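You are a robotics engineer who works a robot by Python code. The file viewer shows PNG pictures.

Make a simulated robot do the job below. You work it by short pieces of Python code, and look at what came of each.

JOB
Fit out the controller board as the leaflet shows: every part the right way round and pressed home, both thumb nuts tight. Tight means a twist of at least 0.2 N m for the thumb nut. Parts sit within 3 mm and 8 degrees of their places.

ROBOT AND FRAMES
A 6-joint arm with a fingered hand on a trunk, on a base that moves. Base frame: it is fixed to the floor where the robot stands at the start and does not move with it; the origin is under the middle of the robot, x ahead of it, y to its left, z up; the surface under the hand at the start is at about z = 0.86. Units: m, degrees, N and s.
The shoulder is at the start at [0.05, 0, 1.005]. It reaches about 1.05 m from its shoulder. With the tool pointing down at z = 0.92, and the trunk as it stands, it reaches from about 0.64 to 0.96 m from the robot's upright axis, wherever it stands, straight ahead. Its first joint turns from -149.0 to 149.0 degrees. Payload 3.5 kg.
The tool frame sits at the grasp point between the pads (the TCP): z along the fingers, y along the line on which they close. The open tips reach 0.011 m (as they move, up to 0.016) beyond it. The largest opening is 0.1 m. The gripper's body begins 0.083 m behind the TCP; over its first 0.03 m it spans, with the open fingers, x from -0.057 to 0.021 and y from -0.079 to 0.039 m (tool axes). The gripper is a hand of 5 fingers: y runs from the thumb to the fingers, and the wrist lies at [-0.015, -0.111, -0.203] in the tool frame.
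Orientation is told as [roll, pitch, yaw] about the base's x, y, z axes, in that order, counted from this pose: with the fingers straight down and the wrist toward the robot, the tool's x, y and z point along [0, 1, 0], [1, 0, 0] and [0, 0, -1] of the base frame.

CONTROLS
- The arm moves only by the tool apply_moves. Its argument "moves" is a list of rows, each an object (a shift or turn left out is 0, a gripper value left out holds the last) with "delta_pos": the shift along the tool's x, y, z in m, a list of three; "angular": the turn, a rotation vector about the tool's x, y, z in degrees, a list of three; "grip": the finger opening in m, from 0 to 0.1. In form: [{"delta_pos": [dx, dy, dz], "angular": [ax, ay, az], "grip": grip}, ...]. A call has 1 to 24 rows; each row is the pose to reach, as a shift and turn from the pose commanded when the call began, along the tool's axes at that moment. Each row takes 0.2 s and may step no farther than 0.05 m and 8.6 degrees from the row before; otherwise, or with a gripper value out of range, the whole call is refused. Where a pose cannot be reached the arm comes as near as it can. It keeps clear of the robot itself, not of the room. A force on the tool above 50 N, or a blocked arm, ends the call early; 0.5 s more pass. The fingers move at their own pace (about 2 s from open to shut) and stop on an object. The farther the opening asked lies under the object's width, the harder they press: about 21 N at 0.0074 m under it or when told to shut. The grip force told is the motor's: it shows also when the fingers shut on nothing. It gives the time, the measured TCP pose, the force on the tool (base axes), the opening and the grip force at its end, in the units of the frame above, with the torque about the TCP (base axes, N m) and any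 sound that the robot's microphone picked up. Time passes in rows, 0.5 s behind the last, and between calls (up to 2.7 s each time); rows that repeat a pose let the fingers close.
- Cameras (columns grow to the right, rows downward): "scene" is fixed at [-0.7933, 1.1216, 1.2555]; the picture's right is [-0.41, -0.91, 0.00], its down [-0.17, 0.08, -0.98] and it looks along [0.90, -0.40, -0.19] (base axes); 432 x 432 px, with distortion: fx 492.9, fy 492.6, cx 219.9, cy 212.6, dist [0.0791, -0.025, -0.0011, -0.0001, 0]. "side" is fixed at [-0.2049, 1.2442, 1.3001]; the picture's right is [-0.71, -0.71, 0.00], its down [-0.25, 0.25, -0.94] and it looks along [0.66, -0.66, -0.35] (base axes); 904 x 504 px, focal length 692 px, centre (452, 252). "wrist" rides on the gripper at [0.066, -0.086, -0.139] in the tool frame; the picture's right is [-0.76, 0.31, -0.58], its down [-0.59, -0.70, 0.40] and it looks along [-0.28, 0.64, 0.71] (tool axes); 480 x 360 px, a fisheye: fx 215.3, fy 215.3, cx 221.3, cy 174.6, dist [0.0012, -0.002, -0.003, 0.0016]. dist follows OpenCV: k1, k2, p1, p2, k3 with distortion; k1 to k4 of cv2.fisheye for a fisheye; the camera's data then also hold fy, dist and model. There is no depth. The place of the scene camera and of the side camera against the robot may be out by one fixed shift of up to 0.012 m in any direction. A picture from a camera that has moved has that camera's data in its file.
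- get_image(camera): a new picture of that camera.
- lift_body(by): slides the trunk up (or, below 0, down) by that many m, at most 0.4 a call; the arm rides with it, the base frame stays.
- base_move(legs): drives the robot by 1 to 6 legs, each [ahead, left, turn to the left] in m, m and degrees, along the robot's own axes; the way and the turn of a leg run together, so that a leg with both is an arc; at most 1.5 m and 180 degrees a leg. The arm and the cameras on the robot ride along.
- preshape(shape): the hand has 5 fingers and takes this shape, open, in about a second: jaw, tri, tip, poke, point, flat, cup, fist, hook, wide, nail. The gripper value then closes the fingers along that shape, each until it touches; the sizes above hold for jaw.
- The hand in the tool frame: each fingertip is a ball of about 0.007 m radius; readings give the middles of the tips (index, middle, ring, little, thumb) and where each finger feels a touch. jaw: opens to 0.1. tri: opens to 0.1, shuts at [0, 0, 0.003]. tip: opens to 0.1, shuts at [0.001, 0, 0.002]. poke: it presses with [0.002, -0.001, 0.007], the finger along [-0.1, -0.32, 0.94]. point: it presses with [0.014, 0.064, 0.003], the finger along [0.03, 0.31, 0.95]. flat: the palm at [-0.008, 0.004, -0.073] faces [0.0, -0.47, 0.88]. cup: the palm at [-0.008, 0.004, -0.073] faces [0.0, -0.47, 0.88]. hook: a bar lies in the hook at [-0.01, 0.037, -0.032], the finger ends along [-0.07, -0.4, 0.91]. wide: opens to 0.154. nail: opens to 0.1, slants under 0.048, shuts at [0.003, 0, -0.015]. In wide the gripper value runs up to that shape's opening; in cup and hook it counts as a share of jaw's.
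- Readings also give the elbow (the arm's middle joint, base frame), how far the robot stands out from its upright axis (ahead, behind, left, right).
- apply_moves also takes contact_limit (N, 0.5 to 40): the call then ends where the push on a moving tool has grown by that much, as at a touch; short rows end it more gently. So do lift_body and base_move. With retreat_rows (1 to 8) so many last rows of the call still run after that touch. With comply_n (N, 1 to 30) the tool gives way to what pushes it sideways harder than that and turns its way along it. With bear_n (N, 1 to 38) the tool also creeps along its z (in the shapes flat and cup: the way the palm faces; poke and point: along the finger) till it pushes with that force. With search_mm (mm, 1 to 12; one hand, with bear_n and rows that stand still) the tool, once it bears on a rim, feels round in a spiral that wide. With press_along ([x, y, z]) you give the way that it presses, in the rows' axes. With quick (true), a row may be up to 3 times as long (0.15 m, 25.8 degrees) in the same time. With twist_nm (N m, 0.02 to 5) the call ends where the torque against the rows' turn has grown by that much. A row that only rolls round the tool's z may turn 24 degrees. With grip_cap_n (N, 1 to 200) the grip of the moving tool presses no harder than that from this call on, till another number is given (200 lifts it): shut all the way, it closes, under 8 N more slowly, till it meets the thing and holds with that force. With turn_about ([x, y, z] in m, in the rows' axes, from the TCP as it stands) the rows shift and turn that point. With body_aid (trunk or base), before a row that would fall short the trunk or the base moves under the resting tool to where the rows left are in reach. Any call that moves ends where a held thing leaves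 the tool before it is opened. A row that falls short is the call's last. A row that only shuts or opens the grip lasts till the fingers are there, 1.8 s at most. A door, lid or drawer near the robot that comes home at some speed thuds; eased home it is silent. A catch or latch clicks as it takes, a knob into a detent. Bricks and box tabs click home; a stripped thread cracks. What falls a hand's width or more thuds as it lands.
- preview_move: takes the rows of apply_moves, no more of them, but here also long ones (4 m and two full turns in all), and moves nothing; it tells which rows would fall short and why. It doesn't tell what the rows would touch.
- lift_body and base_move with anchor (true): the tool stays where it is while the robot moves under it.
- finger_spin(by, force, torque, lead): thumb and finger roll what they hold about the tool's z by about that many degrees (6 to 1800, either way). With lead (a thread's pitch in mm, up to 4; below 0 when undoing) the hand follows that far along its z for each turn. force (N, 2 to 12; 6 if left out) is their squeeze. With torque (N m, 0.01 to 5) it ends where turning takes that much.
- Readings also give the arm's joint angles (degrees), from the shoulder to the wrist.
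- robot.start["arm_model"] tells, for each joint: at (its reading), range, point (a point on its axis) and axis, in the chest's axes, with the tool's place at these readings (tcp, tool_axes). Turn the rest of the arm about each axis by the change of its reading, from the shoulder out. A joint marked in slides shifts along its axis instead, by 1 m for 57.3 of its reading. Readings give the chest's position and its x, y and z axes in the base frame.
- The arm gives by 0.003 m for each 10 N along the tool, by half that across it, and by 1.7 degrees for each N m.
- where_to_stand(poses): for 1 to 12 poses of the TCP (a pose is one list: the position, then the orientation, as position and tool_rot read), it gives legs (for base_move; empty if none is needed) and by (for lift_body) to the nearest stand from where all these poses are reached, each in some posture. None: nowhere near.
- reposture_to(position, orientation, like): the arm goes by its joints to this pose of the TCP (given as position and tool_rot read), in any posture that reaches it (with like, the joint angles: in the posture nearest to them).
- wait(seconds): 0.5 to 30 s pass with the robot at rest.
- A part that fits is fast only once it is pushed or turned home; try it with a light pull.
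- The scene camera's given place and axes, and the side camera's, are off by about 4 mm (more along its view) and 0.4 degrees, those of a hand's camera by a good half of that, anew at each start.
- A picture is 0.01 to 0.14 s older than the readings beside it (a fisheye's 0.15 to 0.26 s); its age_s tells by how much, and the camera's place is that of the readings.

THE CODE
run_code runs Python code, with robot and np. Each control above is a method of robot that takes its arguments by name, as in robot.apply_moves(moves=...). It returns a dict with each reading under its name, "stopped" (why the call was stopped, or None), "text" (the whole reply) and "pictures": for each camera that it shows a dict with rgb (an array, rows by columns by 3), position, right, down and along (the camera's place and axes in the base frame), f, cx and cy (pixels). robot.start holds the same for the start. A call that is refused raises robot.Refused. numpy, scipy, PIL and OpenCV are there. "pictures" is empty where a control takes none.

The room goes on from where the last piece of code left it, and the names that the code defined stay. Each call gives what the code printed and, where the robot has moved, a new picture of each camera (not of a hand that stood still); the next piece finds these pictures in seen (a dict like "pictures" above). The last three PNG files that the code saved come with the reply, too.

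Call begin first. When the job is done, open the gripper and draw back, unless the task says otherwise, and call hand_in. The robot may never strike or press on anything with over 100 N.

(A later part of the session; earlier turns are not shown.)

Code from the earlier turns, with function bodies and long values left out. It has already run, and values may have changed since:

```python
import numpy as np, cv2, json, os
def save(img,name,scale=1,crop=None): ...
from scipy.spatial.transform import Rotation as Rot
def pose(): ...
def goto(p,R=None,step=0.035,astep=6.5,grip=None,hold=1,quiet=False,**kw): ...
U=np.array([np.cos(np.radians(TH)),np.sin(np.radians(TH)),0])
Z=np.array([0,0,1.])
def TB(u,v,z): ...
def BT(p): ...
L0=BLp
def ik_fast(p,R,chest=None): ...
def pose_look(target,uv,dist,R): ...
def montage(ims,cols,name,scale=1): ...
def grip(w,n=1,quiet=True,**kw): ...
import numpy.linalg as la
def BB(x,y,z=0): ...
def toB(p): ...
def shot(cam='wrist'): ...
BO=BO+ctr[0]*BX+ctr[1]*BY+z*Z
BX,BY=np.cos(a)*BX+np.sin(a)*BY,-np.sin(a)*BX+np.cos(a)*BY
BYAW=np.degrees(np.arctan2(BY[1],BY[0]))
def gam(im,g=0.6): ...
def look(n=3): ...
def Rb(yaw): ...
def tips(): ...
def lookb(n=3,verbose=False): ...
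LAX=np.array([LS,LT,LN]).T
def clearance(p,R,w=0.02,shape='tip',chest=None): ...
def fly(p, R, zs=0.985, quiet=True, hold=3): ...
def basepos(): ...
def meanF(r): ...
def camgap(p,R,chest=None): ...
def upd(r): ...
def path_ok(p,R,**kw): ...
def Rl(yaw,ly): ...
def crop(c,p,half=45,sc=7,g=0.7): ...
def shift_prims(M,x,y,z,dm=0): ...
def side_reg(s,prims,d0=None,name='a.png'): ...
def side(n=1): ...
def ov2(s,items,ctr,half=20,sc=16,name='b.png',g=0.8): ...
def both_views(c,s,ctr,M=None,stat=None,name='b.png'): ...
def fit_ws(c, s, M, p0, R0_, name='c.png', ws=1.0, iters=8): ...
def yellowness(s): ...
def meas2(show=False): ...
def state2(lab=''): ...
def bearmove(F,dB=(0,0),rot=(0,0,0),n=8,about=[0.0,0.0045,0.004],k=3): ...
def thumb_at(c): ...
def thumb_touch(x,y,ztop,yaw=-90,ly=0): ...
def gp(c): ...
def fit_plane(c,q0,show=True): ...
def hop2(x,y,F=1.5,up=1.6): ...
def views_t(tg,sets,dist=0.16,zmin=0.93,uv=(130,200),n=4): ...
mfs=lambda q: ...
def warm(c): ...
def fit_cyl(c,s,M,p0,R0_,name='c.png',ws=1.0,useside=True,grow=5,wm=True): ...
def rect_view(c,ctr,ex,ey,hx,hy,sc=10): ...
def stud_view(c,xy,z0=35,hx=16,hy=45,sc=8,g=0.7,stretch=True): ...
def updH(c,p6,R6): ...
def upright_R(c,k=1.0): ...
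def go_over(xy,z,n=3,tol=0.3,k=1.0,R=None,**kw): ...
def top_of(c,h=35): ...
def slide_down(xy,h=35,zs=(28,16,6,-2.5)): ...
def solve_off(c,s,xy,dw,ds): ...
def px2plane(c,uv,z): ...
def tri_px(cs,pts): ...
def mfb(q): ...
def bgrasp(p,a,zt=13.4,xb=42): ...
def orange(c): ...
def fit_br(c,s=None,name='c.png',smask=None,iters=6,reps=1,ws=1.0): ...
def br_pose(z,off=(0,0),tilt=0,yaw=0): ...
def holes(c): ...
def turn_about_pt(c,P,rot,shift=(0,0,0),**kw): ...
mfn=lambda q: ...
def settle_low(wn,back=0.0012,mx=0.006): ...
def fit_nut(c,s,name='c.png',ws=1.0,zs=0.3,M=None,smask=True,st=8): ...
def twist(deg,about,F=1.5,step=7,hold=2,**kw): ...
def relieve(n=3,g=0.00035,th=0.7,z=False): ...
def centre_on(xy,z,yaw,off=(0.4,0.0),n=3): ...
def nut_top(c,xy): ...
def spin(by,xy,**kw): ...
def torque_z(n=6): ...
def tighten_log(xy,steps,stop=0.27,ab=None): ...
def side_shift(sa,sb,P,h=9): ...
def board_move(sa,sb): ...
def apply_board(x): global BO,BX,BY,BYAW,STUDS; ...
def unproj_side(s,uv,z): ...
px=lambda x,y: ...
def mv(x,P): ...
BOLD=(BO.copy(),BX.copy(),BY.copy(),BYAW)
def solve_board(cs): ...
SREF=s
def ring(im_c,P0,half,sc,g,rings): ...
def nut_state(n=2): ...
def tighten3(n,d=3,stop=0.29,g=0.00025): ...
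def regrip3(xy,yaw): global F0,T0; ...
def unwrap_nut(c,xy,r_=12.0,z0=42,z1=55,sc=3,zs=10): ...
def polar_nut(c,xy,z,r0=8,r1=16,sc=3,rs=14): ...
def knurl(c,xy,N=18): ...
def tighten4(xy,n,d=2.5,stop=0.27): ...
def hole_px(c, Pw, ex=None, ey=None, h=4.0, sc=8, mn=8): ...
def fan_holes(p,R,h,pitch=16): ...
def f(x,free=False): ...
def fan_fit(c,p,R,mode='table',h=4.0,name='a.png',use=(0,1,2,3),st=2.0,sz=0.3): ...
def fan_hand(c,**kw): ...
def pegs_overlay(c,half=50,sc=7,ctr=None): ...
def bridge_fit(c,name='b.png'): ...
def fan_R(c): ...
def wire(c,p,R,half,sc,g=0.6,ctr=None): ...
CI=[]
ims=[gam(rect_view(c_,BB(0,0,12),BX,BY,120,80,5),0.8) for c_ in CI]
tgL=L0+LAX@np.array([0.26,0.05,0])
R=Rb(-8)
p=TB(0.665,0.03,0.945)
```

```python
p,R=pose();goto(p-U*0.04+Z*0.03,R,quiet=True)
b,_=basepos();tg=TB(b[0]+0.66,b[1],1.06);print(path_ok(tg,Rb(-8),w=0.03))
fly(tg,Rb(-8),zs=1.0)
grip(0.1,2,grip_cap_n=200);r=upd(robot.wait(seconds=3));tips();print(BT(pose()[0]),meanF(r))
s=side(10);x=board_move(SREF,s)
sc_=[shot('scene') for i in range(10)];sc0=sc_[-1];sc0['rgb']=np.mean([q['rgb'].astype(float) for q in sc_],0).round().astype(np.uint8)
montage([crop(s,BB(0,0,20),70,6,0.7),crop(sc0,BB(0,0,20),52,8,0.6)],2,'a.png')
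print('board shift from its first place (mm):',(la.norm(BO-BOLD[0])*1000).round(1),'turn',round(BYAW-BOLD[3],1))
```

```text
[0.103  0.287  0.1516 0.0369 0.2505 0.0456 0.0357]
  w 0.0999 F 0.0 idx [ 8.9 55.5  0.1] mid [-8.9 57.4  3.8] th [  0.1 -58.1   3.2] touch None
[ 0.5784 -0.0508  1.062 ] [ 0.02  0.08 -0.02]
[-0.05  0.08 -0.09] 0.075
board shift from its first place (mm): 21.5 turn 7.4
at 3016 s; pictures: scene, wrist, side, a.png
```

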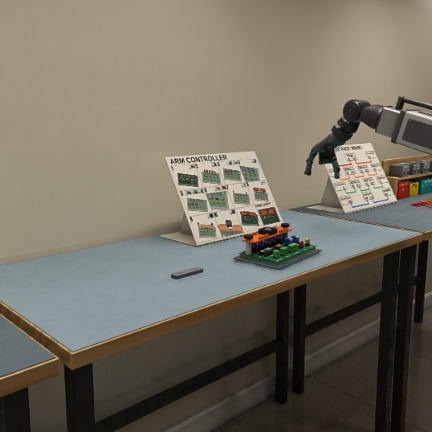

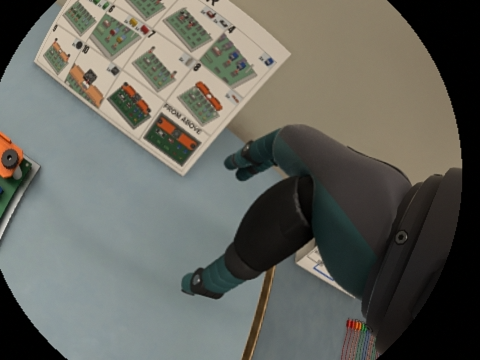

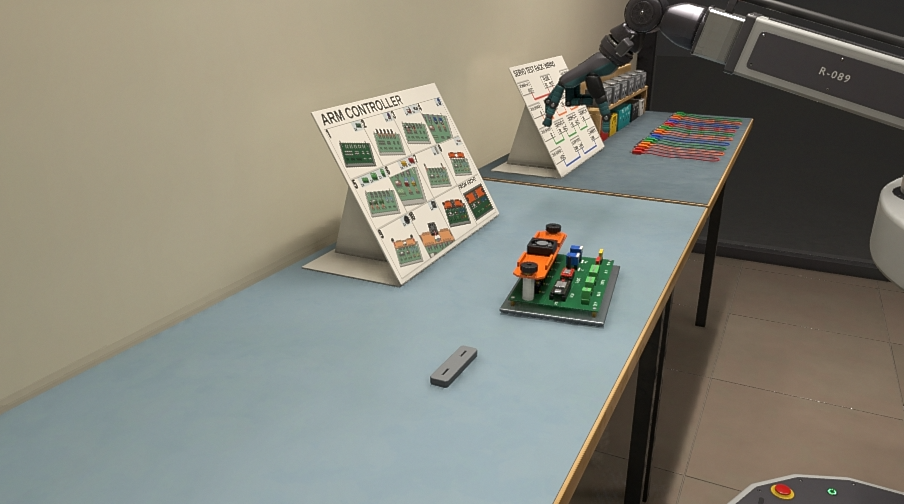

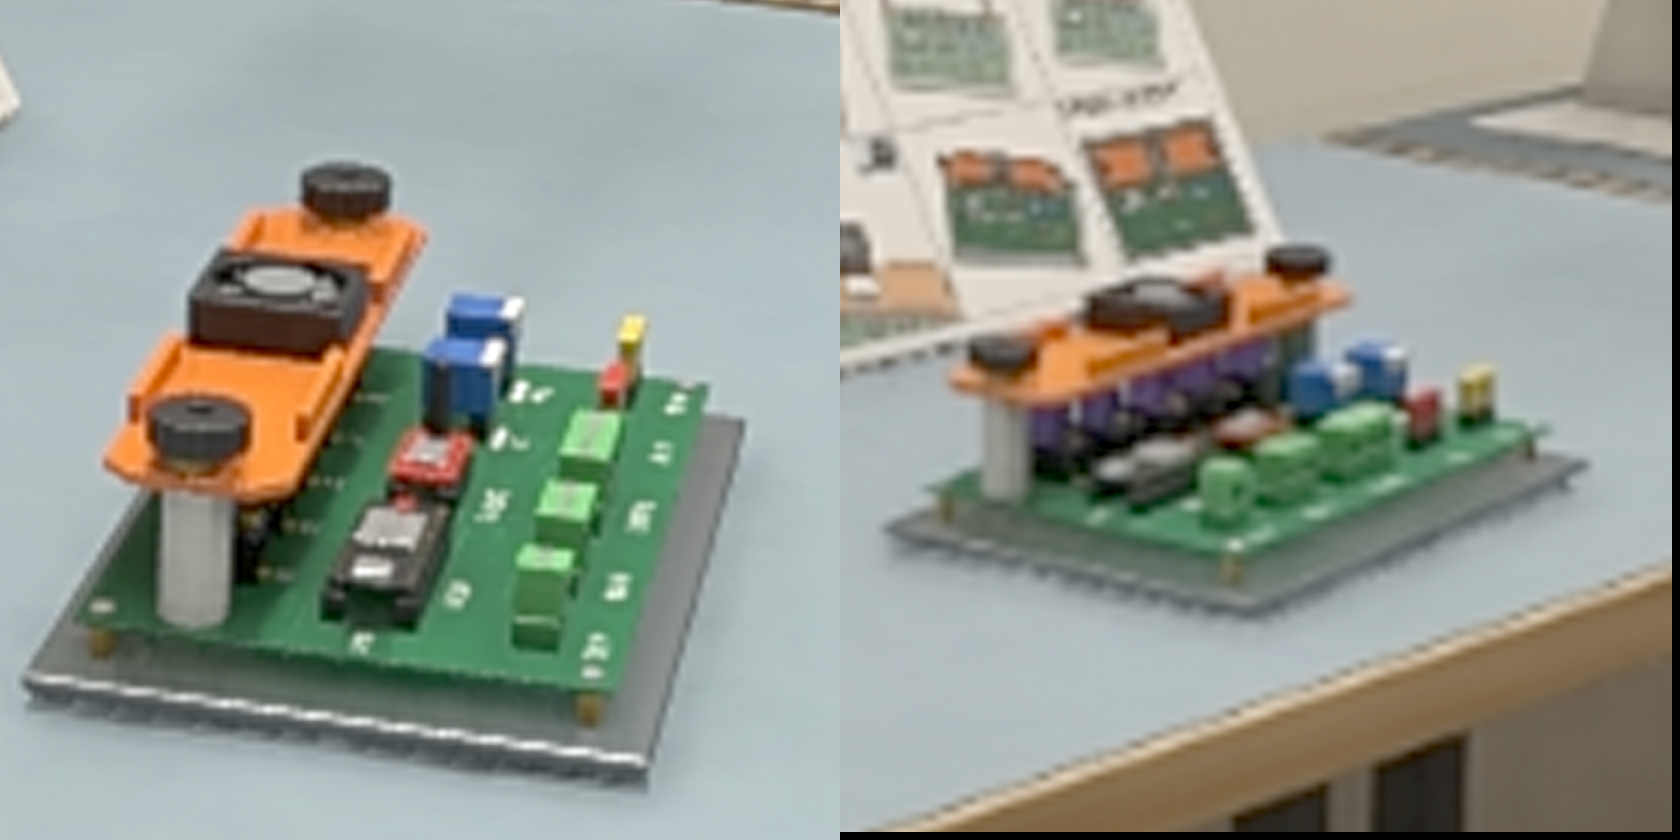

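Request:
hand_in()

```text
Handed in.
```

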